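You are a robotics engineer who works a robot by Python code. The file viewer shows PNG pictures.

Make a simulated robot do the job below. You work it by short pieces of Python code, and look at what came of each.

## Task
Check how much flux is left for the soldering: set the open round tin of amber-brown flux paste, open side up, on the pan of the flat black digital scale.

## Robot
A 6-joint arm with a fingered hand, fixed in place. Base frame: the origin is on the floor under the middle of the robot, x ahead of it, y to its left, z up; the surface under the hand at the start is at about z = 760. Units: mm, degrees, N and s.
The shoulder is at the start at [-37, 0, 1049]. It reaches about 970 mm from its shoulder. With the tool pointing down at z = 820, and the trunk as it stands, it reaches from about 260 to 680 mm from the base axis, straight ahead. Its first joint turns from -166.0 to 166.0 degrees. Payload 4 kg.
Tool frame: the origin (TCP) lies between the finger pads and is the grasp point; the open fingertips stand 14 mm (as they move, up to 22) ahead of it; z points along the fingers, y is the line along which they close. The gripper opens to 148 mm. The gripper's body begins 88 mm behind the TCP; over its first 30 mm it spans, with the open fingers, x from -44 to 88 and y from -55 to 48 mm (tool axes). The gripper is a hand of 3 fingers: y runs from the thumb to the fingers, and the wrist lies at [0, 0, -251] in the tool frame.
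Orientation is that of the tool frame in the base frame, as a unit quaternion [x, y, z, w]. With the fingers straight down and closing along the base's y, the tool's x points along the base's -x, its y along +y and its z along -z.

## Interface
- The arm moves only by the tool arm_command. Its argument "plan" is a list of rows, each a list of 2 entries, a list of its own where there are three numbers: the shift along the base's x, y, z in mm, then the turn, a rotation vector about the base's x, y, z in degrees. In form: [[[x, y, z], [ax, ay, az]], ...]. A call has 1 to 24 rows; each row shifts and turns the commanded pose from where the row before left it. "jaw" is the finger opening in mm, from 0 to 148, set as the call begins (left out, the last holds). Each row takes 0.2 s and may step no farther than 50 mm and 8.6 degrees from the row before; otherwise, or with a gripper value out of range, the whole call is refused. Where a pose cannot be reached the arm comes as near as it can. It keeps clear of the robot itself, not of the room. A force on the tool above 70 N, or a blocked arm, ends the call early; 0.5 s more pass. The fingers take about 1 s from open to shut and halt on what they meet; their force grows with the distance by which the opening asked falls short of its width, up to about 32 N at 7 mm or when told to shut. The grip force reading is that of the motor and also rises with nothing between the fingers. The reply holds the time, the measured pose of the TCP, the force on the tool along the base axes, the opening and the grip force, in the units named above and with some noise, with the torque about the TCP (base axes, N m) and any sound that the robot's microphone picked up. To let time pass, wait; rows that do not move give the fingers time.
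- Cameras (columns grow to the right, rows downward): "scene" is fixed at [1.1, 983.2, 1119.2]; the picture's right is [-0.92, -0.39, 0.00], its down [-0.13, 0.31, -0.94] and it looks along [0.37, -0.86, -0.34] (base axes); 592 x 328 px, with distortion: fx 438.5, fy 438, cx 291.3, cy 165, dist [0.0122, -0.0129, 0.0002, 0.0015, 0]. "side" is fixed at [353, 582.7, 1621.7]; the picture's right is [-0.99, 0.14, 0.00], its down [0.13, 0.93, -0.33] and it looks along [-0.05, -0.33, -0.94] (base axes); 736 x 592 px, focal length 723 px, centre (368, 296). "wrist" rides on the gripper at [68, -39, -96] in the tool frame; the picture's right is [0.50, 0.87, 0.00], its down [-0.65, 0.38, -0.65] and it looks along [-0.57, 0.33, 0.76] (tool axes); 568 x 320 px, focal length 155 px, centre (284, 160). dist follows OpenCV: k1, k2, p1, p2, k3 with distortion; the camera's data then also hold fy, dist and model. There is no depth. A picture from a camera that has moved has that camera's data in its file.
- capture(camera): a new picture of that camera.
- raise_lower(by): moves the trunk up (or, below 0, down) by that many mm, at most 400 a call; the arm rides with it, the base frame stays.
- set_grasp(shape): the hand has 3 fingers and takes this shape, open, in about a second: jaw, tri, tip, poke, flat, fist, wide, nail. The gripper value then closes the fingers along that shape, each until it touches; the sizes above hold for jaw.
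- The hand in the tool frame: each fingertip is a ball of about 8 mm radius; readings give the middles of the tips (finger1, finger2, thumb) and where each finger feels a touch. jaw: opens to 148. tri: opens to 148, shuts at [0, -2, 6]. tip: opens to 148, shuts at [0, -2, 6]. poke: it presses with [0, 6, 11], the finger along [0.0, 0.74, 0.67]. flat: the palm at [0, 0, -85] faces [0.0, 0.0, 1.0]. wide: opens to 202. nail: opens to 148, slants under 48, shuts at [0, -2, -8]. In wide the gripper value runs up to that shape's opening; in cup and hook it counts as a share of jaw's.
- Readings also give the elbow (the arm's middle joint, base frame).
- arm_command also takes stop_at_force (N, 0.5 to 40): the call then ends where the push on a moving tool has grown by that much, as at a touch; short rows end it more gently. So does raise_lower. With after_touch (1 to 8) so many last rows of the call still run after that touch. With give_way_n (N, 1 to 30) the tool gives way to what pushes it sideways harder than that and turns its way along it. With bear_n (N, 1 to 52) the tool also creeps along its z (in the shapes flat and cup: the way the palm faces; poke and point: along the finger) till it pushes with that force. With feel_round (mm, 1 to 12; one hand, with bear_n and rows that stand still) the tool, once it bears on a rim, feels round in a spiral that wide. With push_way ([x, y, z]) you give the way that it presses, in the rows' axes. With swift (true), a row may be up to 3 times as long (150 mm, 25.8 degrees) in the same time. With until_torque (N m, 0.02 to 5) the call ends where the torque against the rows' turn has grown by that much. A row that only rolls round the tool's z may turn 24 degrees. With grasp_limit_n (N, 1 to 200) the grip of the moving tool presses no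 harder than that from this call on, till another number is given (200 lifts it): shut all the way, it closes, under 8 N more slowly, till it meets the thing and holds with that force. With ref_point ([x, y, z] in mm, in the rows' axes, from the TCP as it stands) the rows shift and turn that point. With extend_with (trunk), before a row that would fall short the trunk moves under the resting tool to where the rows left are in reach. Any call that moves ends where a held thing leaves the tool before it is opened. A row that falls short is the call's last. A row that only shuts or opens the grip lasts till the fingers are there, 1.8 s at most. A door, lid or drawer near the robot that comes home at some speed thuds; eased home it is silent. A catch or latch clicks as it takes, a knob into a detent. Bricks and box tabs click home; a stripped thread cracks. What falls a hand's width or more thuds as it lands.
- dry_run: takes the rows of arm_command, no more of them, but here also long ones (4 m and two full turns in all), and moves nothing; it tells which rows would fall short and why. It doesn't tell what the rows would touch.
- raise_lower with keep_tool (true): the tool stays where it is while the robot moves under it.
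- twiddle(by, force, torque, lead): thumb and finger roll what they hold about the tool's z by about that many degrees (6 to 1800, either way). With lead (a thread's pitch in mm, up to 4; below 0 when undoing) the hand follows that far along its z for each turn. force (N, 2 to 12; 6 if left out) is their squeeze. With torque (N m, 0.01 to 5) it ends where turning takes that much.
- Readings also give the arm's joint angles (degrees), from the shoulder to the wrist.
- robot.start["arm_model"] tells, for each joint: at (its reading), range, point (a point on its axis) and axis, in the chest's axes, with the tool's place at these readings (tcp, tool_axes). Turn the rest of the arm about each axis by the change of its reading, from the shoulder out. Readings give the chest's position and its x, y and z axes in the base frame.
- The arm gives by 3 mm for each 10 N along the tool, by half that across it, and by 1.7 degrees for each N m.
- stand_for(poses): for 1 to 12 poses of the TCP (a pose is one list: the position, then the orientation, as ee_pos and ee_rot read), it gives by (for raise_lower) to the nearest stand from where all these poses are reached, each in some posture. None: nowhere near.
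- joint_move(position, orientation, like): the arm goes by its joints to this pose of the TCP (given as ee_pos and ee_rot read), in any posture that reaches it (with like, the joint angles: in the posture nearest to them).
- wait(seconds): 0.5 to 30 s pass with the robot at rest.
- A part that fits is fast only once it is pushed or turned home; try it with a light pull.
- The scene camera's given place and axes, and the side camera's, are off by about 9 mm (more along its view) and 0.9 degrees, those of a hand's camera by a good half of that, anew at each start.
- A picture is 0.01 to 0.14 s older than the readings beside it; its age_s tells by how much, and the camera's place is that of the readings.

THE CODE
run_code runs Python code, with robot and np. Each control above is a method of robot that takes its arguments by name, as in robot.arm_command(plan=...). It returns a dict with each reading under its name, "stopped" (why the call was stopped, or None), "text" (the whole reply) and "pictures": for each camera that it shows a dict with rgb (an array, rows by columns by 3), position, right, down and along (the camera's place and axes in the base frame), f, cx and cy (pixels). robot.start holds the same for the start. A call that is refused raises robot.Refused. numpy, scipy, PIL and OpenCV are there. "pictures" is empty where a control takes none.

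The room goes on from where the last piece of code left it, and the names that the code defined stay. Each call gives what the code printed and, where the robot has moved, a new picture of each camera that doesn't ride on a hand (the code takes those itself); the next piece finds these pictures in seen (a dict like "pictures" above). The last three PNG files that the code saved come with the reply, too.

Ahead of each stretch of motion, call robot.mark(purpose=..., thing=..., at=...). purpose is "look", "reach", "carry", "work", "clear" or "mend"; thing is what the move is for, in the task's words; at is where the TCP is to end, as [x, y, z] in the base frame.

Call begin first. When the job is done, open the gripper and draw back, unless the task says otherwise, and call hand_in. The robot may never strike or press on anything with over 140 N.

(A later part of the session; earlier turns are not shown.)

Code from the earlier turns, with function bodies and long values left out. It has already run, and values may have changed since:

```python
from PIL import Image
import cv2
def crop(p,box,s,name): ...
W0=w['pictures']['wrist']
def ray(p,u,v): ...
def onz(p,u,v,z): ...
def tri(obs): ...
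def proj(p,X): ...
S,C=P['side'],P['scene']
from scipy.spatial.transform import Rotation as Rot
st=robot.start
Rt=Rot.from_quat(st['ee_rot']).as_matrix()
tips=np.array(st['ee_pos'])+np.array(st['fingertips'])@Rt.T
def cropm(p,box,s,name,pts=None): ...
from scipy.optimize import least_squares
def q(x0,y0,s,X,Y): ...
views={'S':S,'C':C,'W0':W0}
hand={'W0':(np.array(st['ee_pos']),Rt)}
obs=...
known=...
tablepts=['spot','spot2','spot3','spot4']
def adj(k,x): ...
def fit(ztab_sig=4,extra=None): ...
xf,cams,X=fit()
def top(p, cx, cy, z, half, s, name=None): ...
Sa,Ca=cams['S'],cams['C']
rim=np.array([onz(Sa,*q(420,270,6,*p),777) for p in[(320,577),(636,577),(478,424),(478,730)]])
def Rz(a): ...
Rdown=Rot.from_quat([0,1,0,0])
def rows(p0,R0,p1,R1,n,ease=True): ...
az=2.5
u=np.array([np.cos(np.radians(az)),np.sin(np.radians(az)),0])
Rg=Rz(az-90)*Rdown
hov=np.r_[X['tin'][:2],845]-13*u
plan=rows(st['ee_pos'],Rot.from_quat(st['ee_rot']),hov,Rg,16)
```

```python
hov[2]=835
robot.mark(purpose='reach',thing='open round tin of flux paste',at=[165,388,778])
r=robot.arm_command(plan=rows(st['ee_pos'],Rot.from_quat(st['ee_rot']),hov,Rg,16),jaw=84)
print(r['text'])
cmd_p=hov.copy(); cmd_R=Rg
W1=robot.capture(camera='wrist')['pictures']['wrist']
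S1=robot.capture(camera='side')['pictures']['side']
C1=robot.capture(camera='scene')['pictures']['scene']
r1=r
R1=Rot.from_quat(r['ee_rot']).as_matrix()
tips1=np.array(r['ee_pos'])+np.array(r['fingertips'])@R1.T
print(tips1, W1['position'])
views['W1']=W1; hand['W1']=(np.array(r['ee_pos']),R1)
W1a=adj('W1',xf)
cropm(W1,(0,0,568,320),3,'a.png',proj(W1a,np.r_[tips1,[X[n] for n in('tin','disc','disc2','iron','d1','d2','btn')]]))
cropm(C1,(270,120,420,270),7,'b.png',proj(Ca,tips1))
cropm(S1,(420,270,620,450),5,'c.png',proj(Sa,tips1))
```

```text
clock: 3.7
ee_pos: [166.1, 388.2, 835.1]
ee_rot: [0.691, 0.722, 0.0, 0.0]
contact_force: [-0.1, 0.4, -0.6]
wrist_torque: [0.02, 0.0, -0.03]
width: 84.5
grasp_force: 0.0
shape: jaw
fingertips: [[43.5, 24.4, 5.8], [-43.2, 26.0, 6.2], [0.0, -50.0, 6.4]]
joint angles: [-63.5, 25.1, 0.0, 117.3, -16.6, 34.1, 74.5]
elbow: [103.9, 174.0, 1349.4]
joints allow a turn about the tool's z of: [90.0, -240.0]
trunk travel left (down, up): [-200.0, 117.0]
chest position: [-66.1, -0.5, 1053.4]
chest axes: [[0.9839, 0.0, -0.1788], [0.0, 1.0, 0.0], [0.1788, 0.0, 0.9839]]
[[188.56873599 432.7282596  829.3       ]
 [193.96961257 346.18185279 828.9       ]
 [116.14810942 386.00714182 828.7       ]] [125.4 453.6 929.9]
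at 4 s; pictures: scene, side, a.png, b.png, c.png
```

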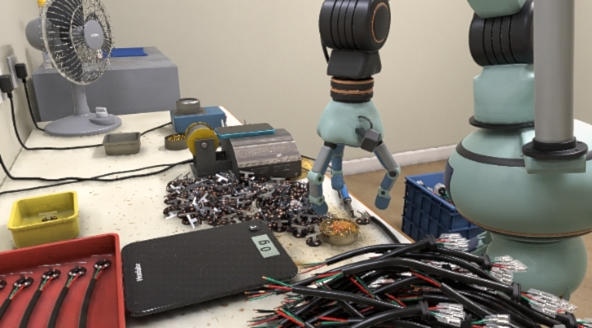

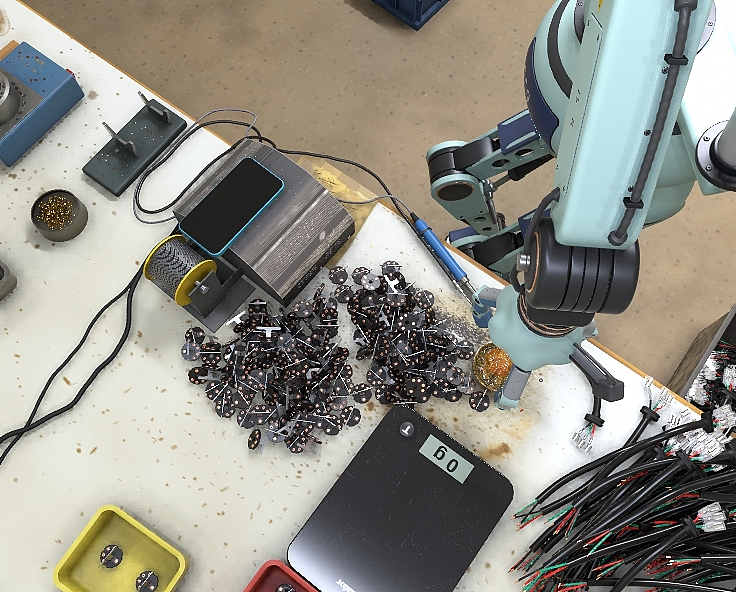

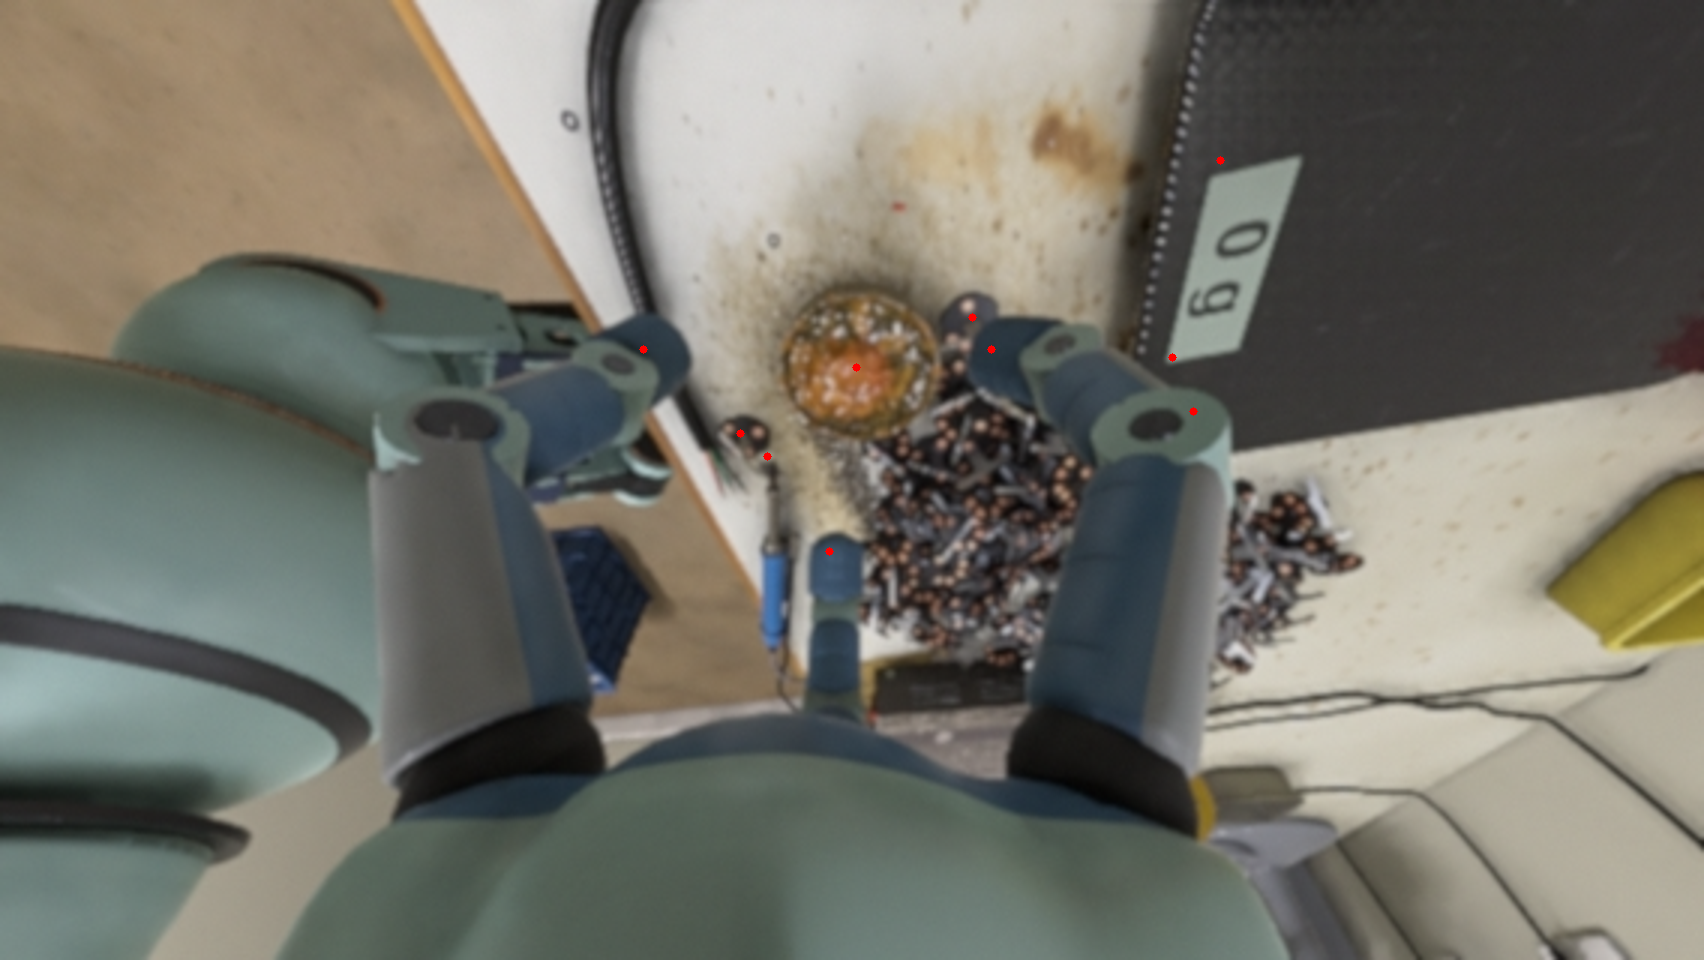

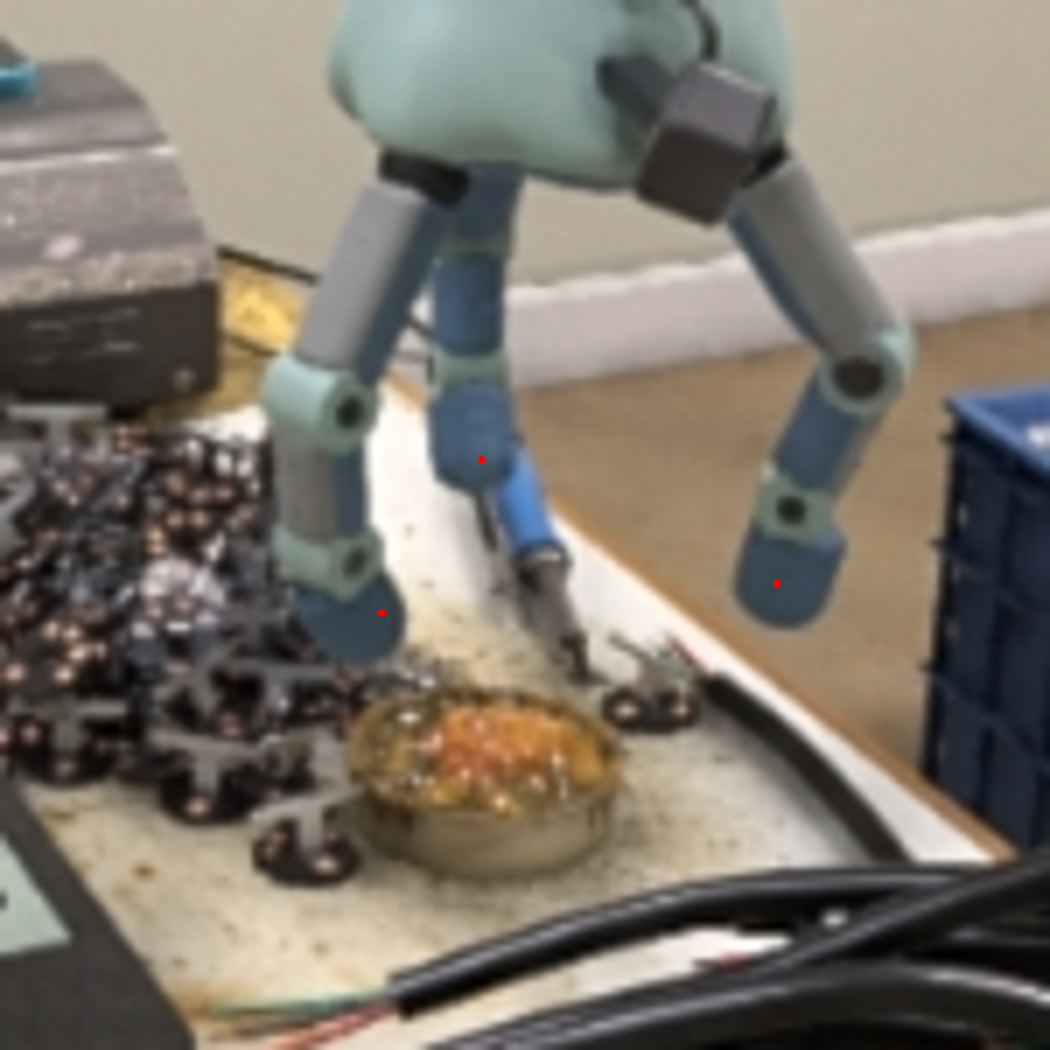

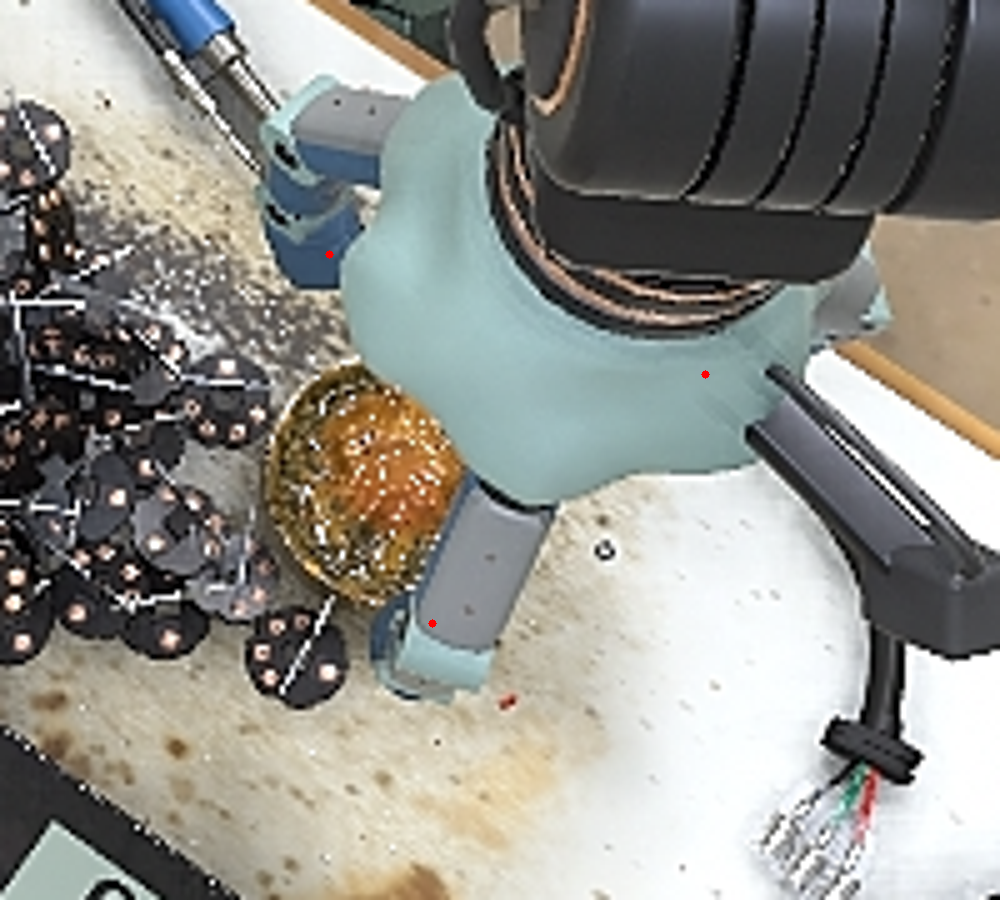

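```python
ims=[robot.capture(camera='wrist')['pictures']['wrist']['rgb'].astype(float) for _ in range(6)]
W1['rgb']=np.mean(ims,0).round().astype(np.uint8)
cropm(W1,(180,30,350,200),6,'a.png')
cropm(W1,(330,20,460,150),7,'b.png')
cropm(S,(470,320,640,480),6,'c.png')
```

```text
at 4 s; pictures: a.png, b.png, c.png
```

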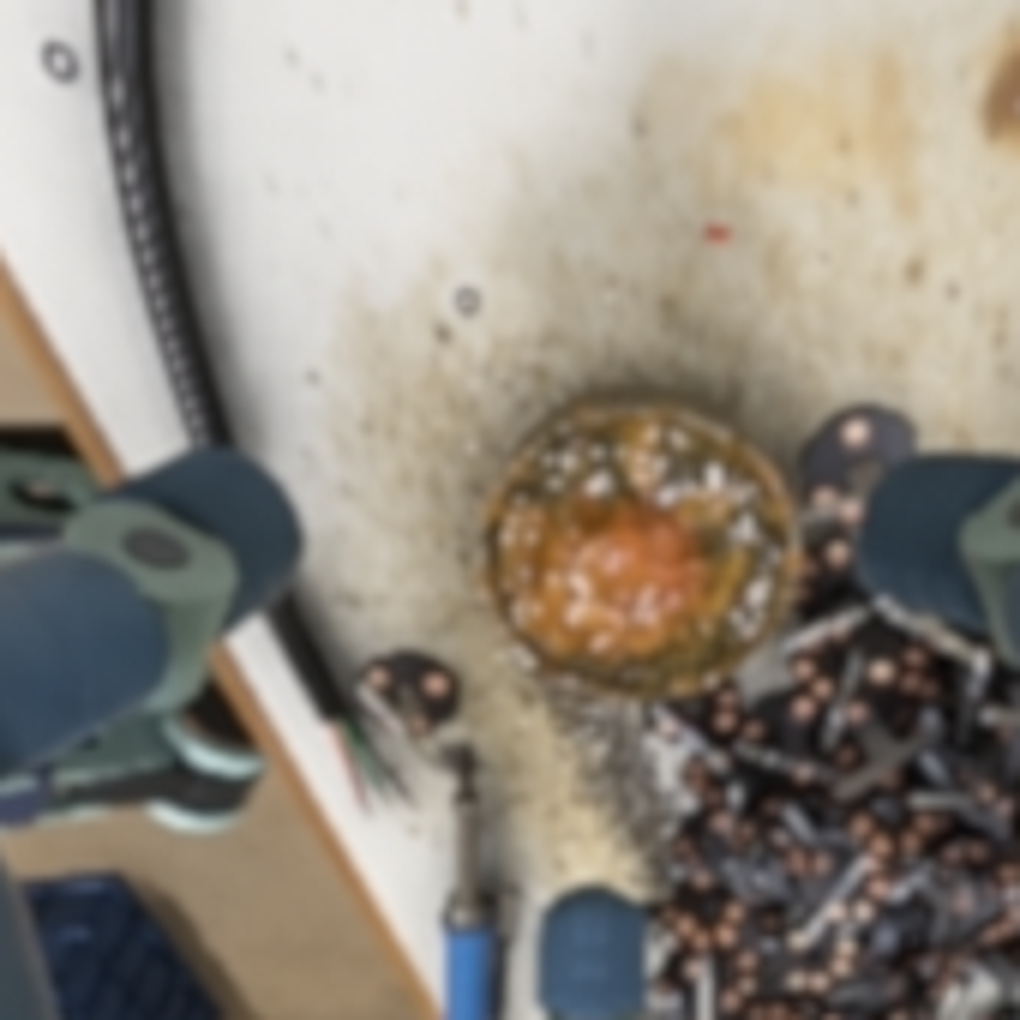

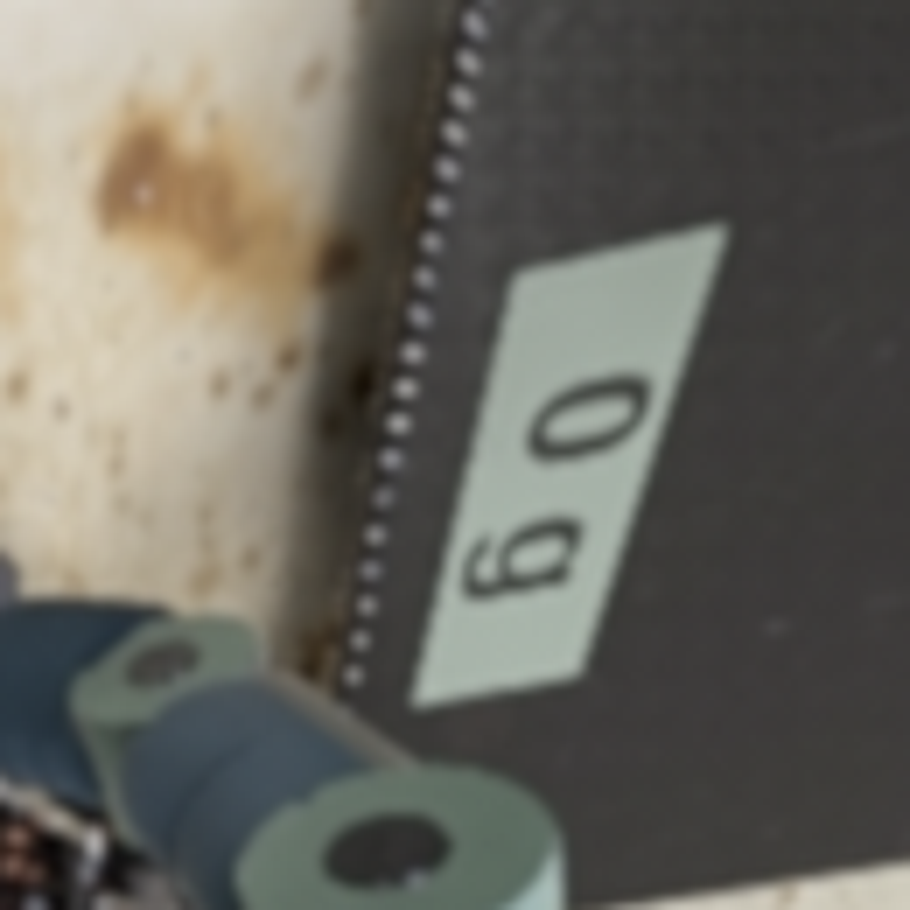

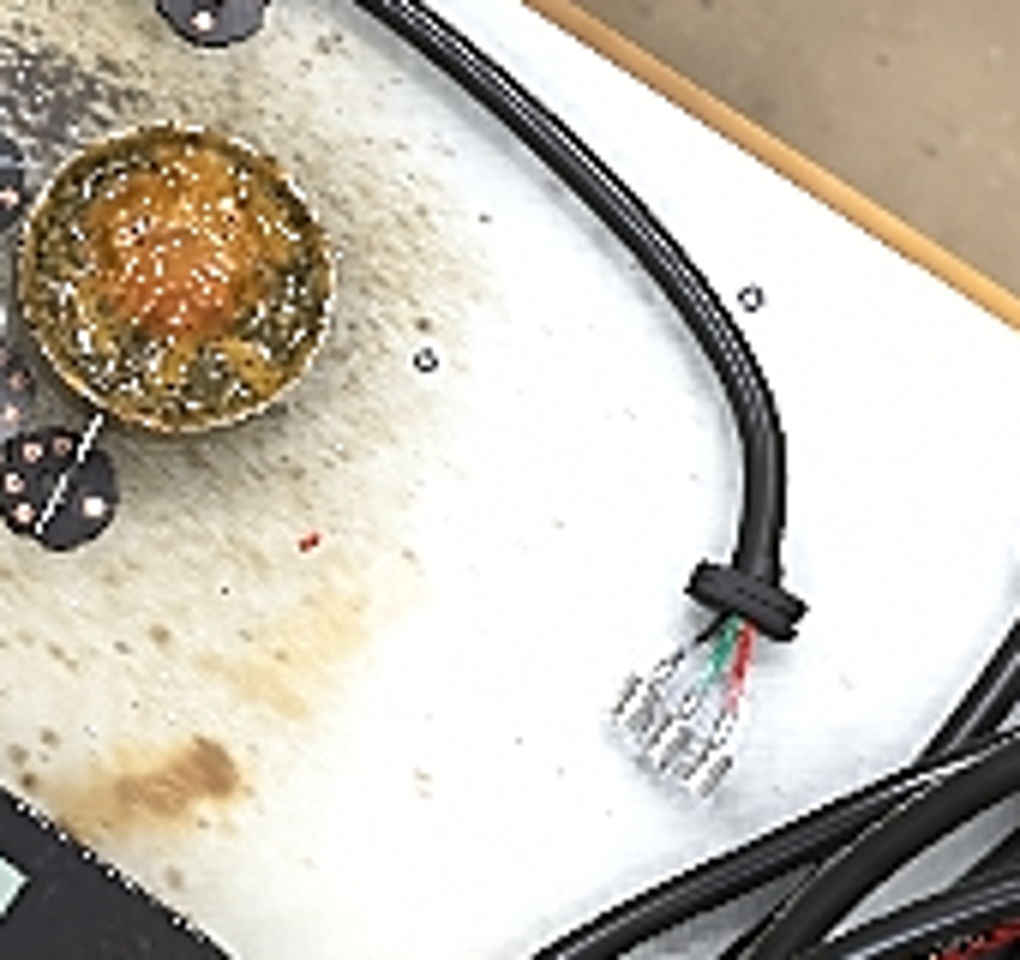

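```python
A=lambda X_,Y_:q(180,30,6,X_,Y_); B=lambda X_,Y_:q(330,20,7,X_,Y_); D=lambda X_,Y_:q(470,320,6,X_,Y_)
obs['d1']['W1']=B(412,709);obs['d2']['W1']=B(513,272);obs['d3']['W1']=B(730,221);obs['d4']['W1']=B(582,679)
obs['red']={'S':D(309,542),'W1':A(717,233)}
obs['ring']={'S':D(426,360),'W1':A(467,301)}
obs['ring2']={'S':D(751,298),'W1':A(60,61)}
obs['sp5']={'S':D(424,325),'W1':A(443,332)}
obs['sp6']={'S':D(485,218),'W1':A(313,377)}
obs['sp7']={'S':D(160,634),'W1':A(914,270)}
obs['padA']={'S':D(94,506),'W1':A(855,432),'C':q(280,180,8,291,508)}
obs['padD']={'S':D(203,20),'W1':A(436,684),'C':q(280,180,8,632,330)}
obs['cross'].pop('C',None)
tablepts+=['sp5','sp6','sp7']
known['f1b']=(tips1[0],{'C':q(270,120,7,362,616),'W1':A(925,540)})
known['f2b']=(tips1[1],{'C':q(270,120,7,474,455),'W1':A(593,930),'S':q(420,270,5,318,252)})
known['thb']=(tips1[2],{'C':q(270,120,7,783,588),'W1':A(228,525)})
rimW=[A(483,555),A(802,555),A(640,398),A(648,700)]
rimS=[q(420,270,6,*p) for p in[(320,577),(636,577),(478,424),(478,730)]]
def extra(x,cams,X):
    r=[]
    for k,pts in(('W1',rimW),('S',rimS)):
        for uv in pts: r.append((np.linalg.norm(onz(cams[k],*uv,X['tin'][2])[:2]-X['tin'][:2])-31.2)/0.8)
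    return r
xf,cams,X=fit(extra=extra)
def draw(im,cx,cy,half,s,pts,rad,col):
    for p in pts: cv2.circle(im,(int((half-(p[1]-cy))*s),int((half-(p[0]-cx))*s)),int(rad*s),col,1)
tc=X['tin']
az=2.5; u=np.array([np.cos(np.radians(az)),np.sin(np.radians(az)),0])
g=tc-13*u
tp=g+np.array(r1['fingertips'])@R1.T
for k,nm,z in(('S','a.png',765),('W1','b.png',765),('S','c.png',776)):
    im=top(cams[k],tc[0],tc[1],z,90,5); draw(im,tc[0],tc[1],90,5,tp,10.5,(255,0,0)); draw(im,tc[0],tc[1],90,5,[tc],31,(0,0,255)); Image.fromarray(im).save(nm)
print(g,tp)
```

```text
cam [[ 2.750e+00 -7.760e+00 -1.139e+01 -4.600e-01 -4.400e-01 -3.800e-01]
 [ 2.900e+00 -2.340e+00 -8.870e+00  6.500e-01  8.000e-02  1.000e-02]
 [ 3.070e+00  4.830e+00 -8.950e+00  1.200e-01  3.800e-01 -3.700e-01]] table 759.0 cost 40.41764119475791
d1 [273.1 453.7 777.3] {'S': [0.1, -0.3], 'C': [-0.3, 0.0], 'W0': [0.2, 0.2], 'W1': [0.0, 0.0]}
d2 [229.7 496.6 777.2] {'S': [0.3, -0.5], 'C': [0.3, -0.3], 'W0': [-0.0, 0.5], 'W1': [0.3, -0.1]}
d3 [246.7 513.9 777.3] {'S': [-0.1, 0.1], 'C': [-0.0, -0.4], 'W0': [-0.5, -0.6], 'W1': [0.1, -0.2]}
d4 [290.4 471.3 777.4] {'S': [-0.4, 0.0], 'C': [-0.3, 0.5], 'W0': [0.1, -0.3], 'W1': [-0.3, -0.2]}
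btn [299.6 444.7 779.4] {'S': [-0.2, -0.1], 'C': [0.1, 0.2], 'W0': [0.2, 0.1]}
logo [398.  593.8 777.4] {'S': [0.0, -0.0], 'C': [-0.0, 0.1], 'W0': [-0.1, -0.1]}
tin [178.5 386.7 775.9] {'S': [-0.1, 0.1], 'C': [-0.3, -0.0]}
disc [208.  422.1 762. ] {'S': [0.2, -0.2], 'C': [-0.3, 0.1]}
disc2 [155.6 324.9 761.6] {'S': [0.2, -0.2], 'C': [-0.4, 0.1]}
iron [171.6 321.4 763.7] {'S': [-0.2, 0.1], 'C': [0.3, -0.1]}
cross [735.7 379.7 773.5] {'S': [0.0, 0.0], 'W0': [-0.1, 0.1]}
ydisc [642.2 533.6 767.3] {'S': [0.2, -0.0], 'C': [-0.2, -0.1], 'W0': [-0.3, 0.1]}
ycorner [632.4 483.9 798. ] {'S': [-0.0, -0.4], 'C': [-0.2, 0.4], 'W0': [0.5, 0.4]}
spot [680.2 411.3 759. ] {'S': [-0.0, 0.1], 'C': [0.1, -0.2]}
spot2 [663.6 413.2 759.1] {'S': [-0.5, -0.1], 'C': [0.1, 0.3], 'W0': [1.4, -2.7]}
spot3 [234.  601.9 759. ] {'S': [0.1, -0.0], 'C': [-0.1, -0.0]}
spot4 [239.6 438.5 759. ] {'S': [0.1, -0.1], 'C': [-0.1, 0.0]}
bolt [506.9 263.5 835.3] {'S': [-0.1, 0.2], 'C': [0.5, -0.1], 'W0': [-0.1, 0.1]}
wool [697.1 109.3 784.7] {'S': [0.1, 0.0], 'C': [-0.3, -0.1], 'W0': [-0.1, -0.1]}
rdisc [456.9 600.  765.7] {'S': [-0.2, 0.3], 'C': [0.4, -0.0]}
red [160.4 439.  759.3] {'S': [-0.1, -0.2], 'W1': [0.1, -0.1]}
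ring [129.6 406.8 760.1] {'S': [0.0, -0.1], 'W1': [0.1, -0.1]}
ring2 [ 65.2 405.4 767.6] {'S': [-0.1, -0.0], 'W1': [-0.1, -0.0]}
sp5 [128.2 399.6 759. ] {'S': [-0.0, -0.1], 'W1': [0.0, -0.1]}
sp6 [111.2 379.6 759.1] {'S': [-0.2, -0.2], 'W1': [-0.0, -0.2]}
sp7 [192.7 452.8 759. ] {'S': [0.2, 0.0], 'W1': [0.1, 0.2]}
padA [201.4 426.8 762.9] {'S': [0.1, 0.1], 'W1': [0.0, 0.2], 'C': [0.1, 0.1]}
padD [159.8 331.8 763.5] {'S': [0.0, 0.1], 'W1': [0.1, 0.3], 'C': [0.2, 0.1]}
f1 {'S': [-2.3, 0.4], 'C': [-0.4, -0.3], 'W0': [0.3, 4.6]}
f2 {'S': [2.4, 0.0], 'C': [1.2, -1.0], 'W0': [1.2, 0.2]}
th {'W0': [6.2, 3.2]}
f1b {'C': [2.3, -0.6], 'W1': [-2.4, -1.7]}
f2b {'C': [0.7, 0.6], 'W1': [-0.7, -1.0], 'S': [2.9, 1.7]}
thb {'C': [-1.2, -0.6], 'W1': [-0.0, 0.5]}
[165.53684582 386.16004421 775.92557171] [[188.00558181 430.68830381 770.12557171]
 [193.40645839 344.141897   769.72557171]
 [115.58495523 383.96718603 769.52557171]]
at 4 s; pictures: a.png, b.png, c.png
```

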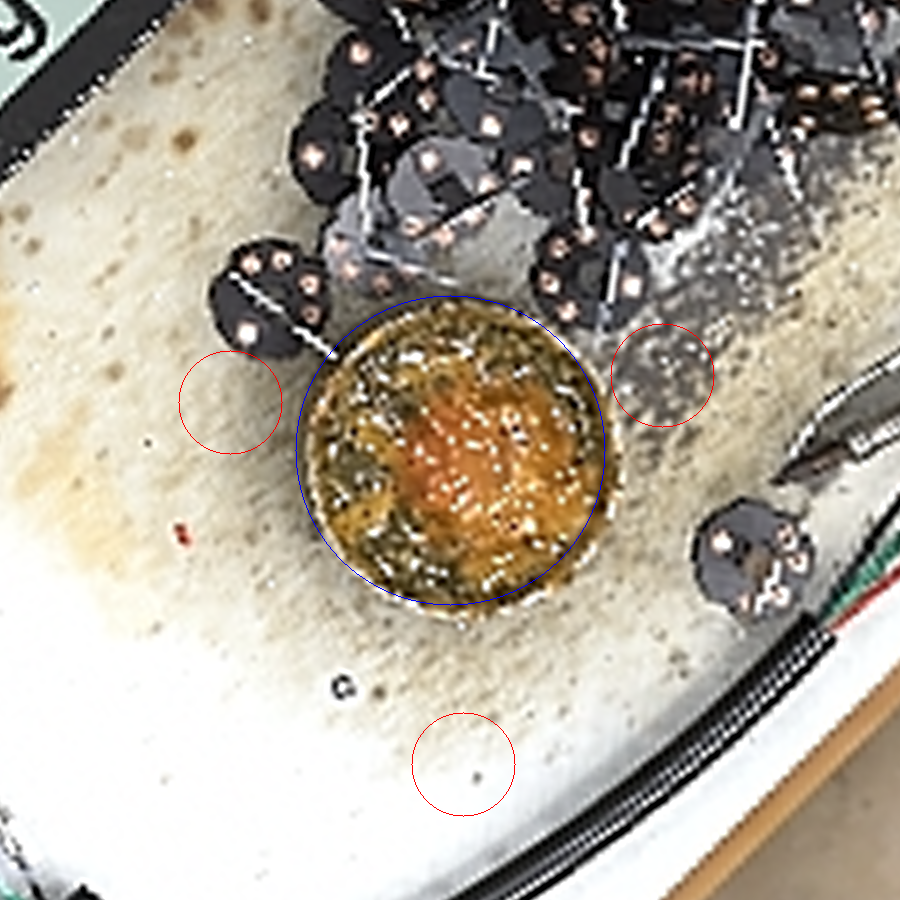

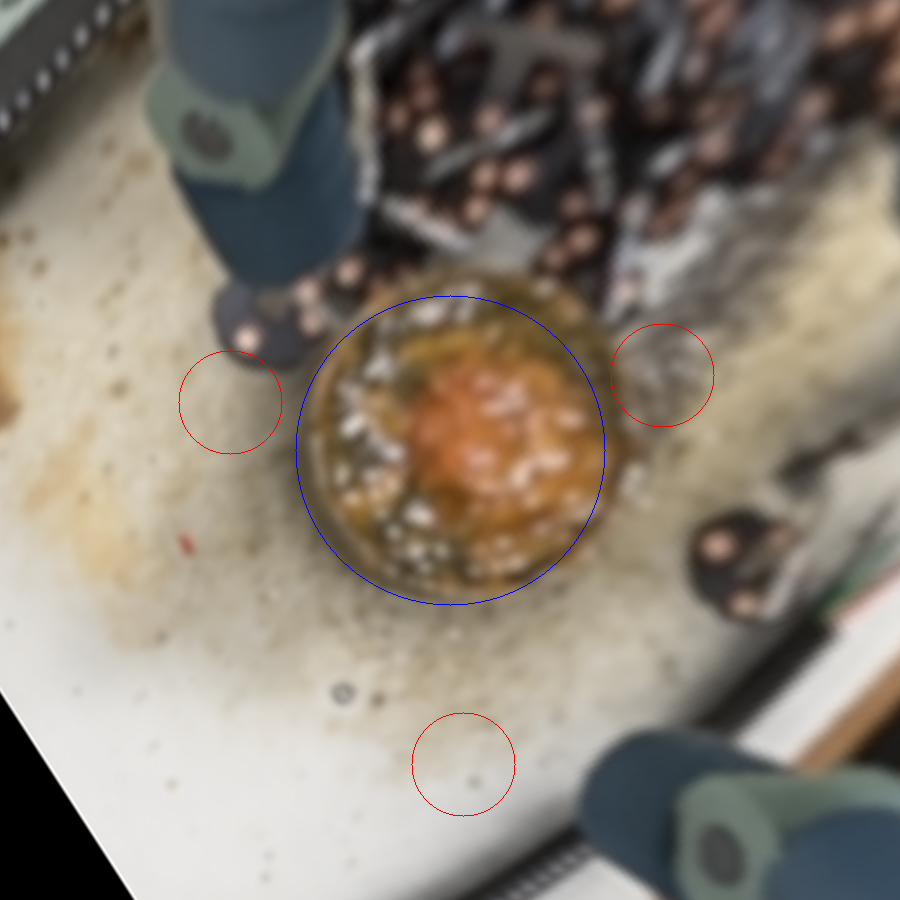

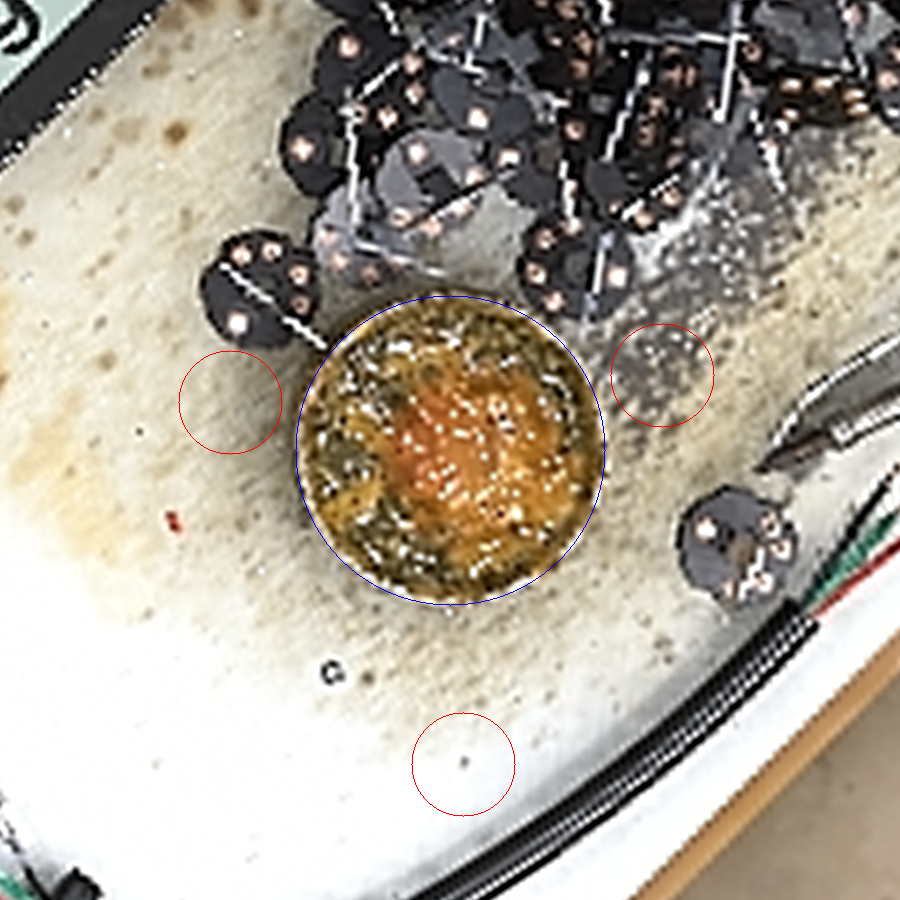

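```python
def go(p,R=None,n=6,ease=True,**kw):
    global cmd_p,cmd_R
    R=cmd_R if R is None else R
    r=robot.arm_command(plan=rows(cmd_p,cmd_R,p,R,n,ease),**kw)
    cmd_p=np.array(p,float);cmd_R=R
    print(r['text']); return r
def snap(k,r):
    Wk=robot.capture(camera='wrist')['pictures']['wrist']
    Wk['rgb']=np.mean([Wk['rgb']]+[robot.capture(camera='wrist')['pictures']['wrist']['rgb'] for _ in range(3)],0).round().astype(np.uint8)
    R=Rot.from_quat(r['ee_rot']).as_matrix()
    views[k]=Wk; hand[k]=(np.array(r['ee_pos']),R)
    tp=np.array(r['ee_pos'])+np.array(r['fingertips'])@R.T
    return Wk,robot.capture(camera='side')['pictures']['side'],robot.capture(camera='scene')['pictures']['scene'],tp
Rg=Rz(0.5-90)*Rdown
r2=go([164,386.5,797],Rg,n=5,jaw=88)
W2,S2,C2,tips2=snap('W2',r2); print(tips2)
th=np.radians(np.arange(0,360,20)); ring=X['tin']+31*np.c_[np.cos(th),np.sin(th),0*th]
low=tips2.copy(); low[:,2]=770
cropm(W2,(170,50,400,230),5,'a.png',proj(adj('W2',xf),np.r_[tips2,ring]))
cropm(C2,(290,170,400,260),10,'b.png',proj(cams['C'],tips2))
cropm(S2,(440,290,580,430),7,'c.png',proj(cams['S'],tips2))
```

```text
clock: 5.2
ee_pos: [164.8, 386.9, 796.8]
ee_rot: [0.703, 0.711, -0.001, 0.001]
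contact_force: [-0.2, -0.7, -0.3]
wrist_torque: [0.0, -0.03, 0.0]
width: 87.7
grasp_force: 0.1
shape: jaw
fingertips: [[45.1, 25.5, 6.4], [-44.3, 26.1, 6.2], [-0.5, -52.0, 5.8]]
joint angles: [-62.8, 29.7, 0.0, 117.9, -19.0, 29.1, 78.5]
elbow: [113.2, 193.6, 1332.8]
joints allow a turn about the tool's z of: [90.0, -250.0]
trunk travel left (down, up): [-200.0, 117.0]
chest position: [-66.1, -0.5, 1053.4]
chest axes: [[0.9839, 0.0, -0.1789], [0.0, 1.0, 0.0], [0.1789, 0.0, 0.9839]]
[[189.78816203 432.26736165 790.27204051]
 [191.39968432 342.88079725 790.72492108]
 [112.80907923 385.79524553 791.00226981]]
at 5 s; pictures: scene, side, a.png, b.png, c.png
```

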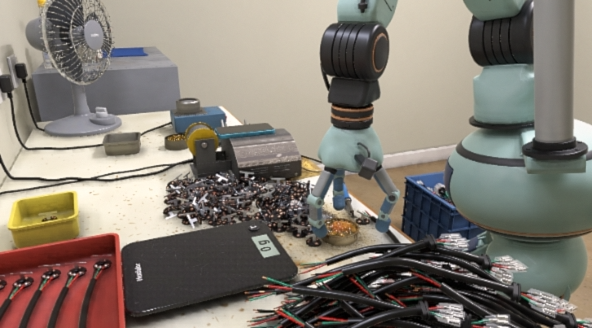

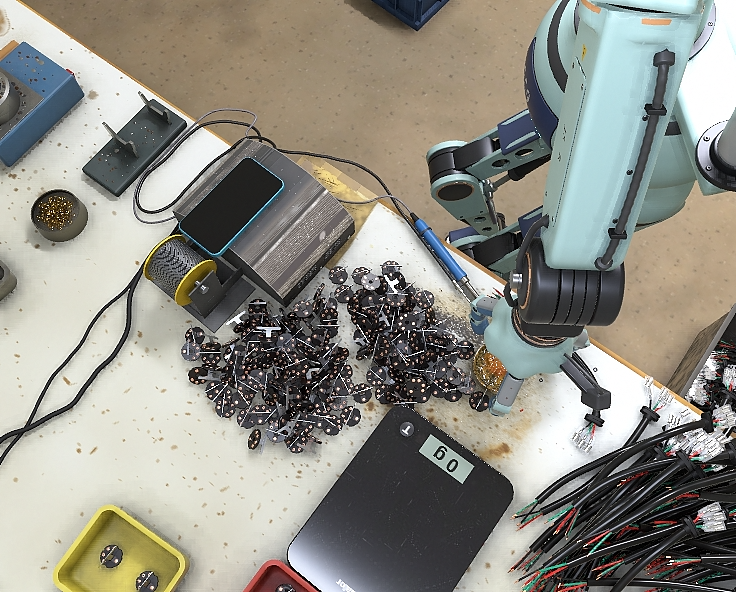

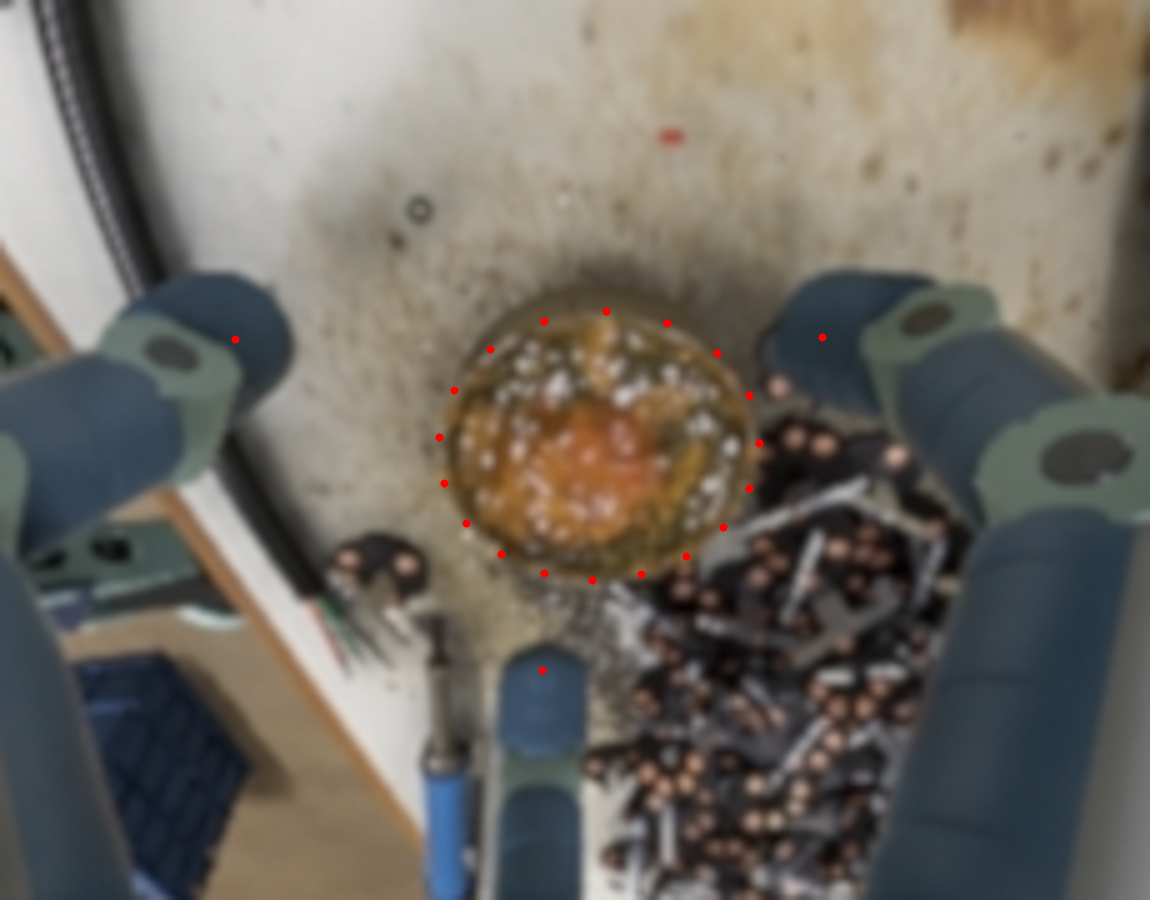

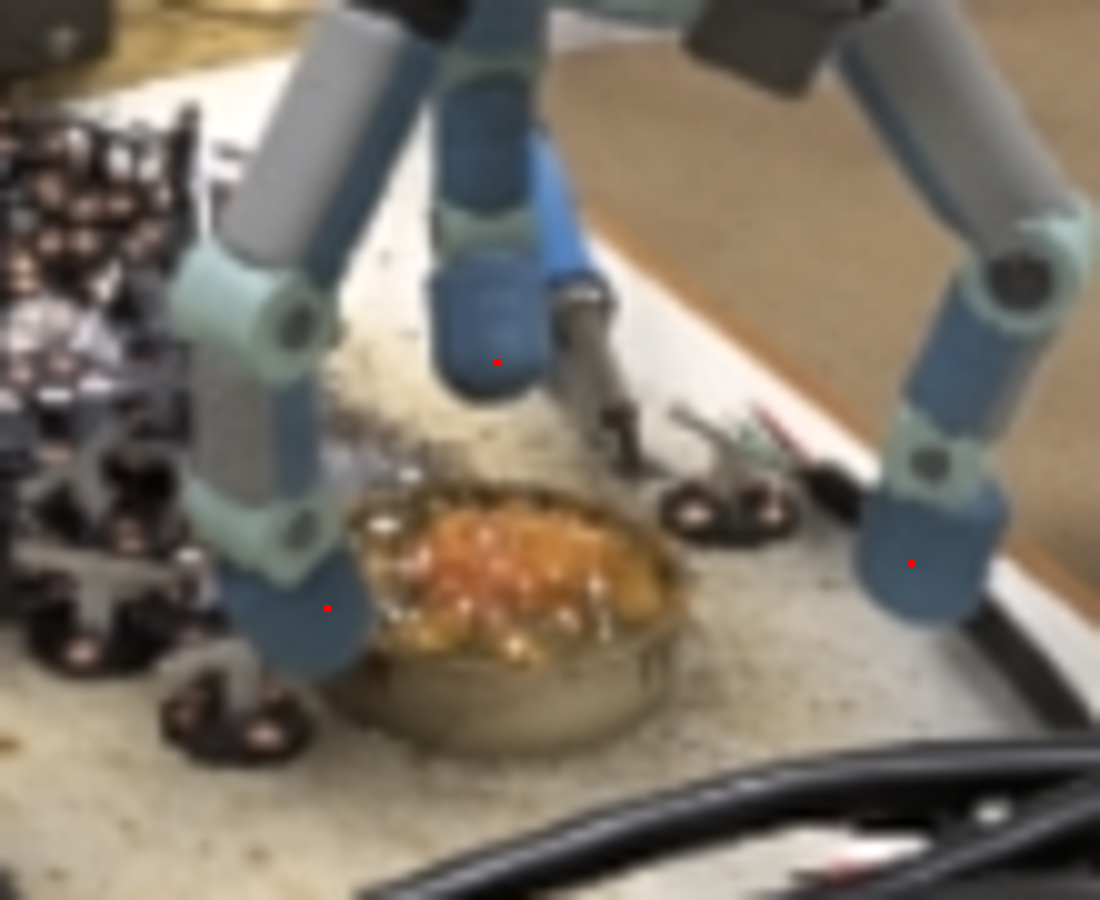

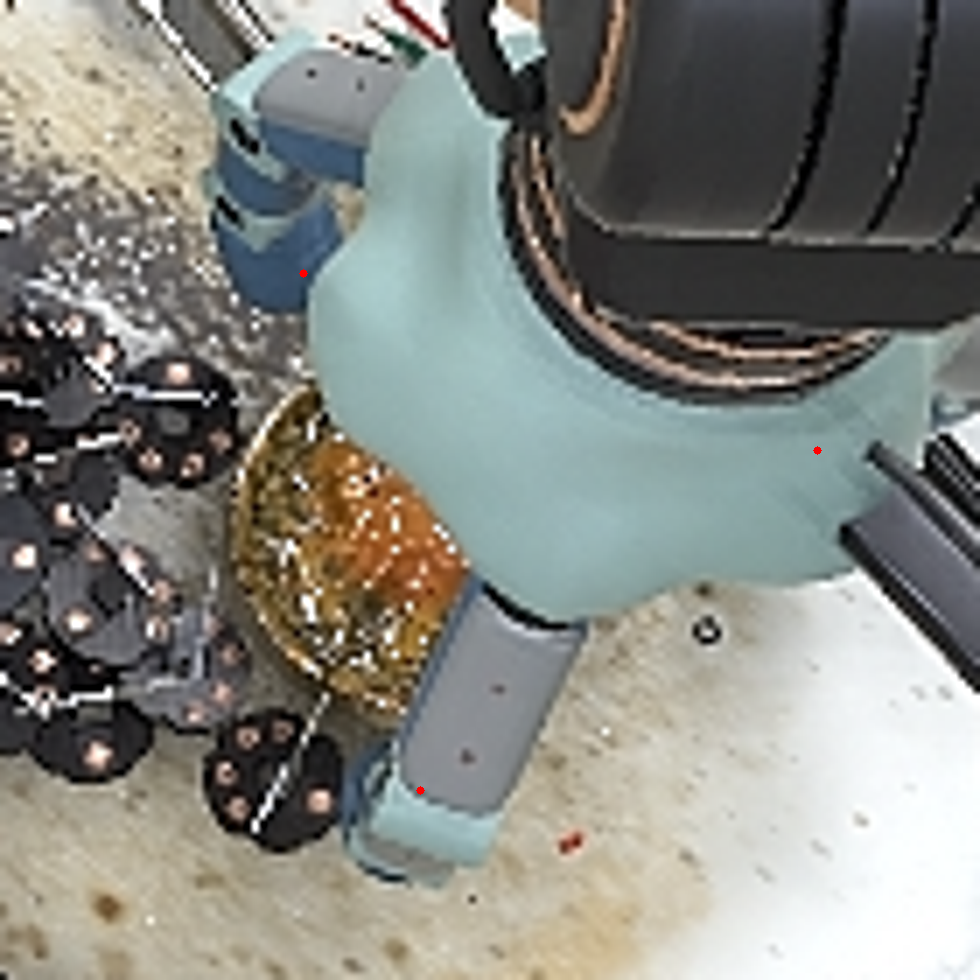

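```python
r3=go([163.3,386.2,776.5],n=5,ease=False,stop_at_force=3)
W3,S3,C3,tips3=snap('W3',r3); print(tips3,r3['stopped'])
cropm(W3,(170,50,400,230),5,'a.png',proj(adj('W3',xf),np.r_[tips3,ring]))
cropm(C3,(290,170,400,260),10,'b.png')
cropm(S3,(440,290,580,430),7,'c.png')
```

```text
clock: 6.7
ee_pos: [164.1, 386.5, 776.1]
ee_rot: [0.703, 0.711, -0.001, 0.001]
contact_force: [-0.6, 0.3, -0.3]
wrist_torque: [0.0, 0.02, 0.02]
width: 87.7
grasp_force: 0.0
shape: jaw
fingertips: [[45.1, 25.5, 6.4], [-44.3, 26.1, 6.2], [-0.5, -52.0, 5.8]]
joint angles: [-62.3, 32.2, 0.0, 118.0, -20.7, 26.5, 79.9]
elbow: [120.8, 204.4, 1318.9]
joints allow a turn about the tool's z of: [90.0, -250.0]
trunk travel left (down, up): [-200.0, 117.0]
chest position: [-66.1, -0.5, 1053.4]
chest axes: [[0.9839, 0.0, -0.1789], [0.0, 1.0, 0.0], [0.1789, 0.0, 0.9839]]
[[189.08816203 431.86736165 769.57204051]
 [190.69968432 342.48079725 770.02492108]
 [112.10907923 385.39524553 770.30226981]] None
at 7 s; pictures: scene, side, a.png, b.png, c.png
```

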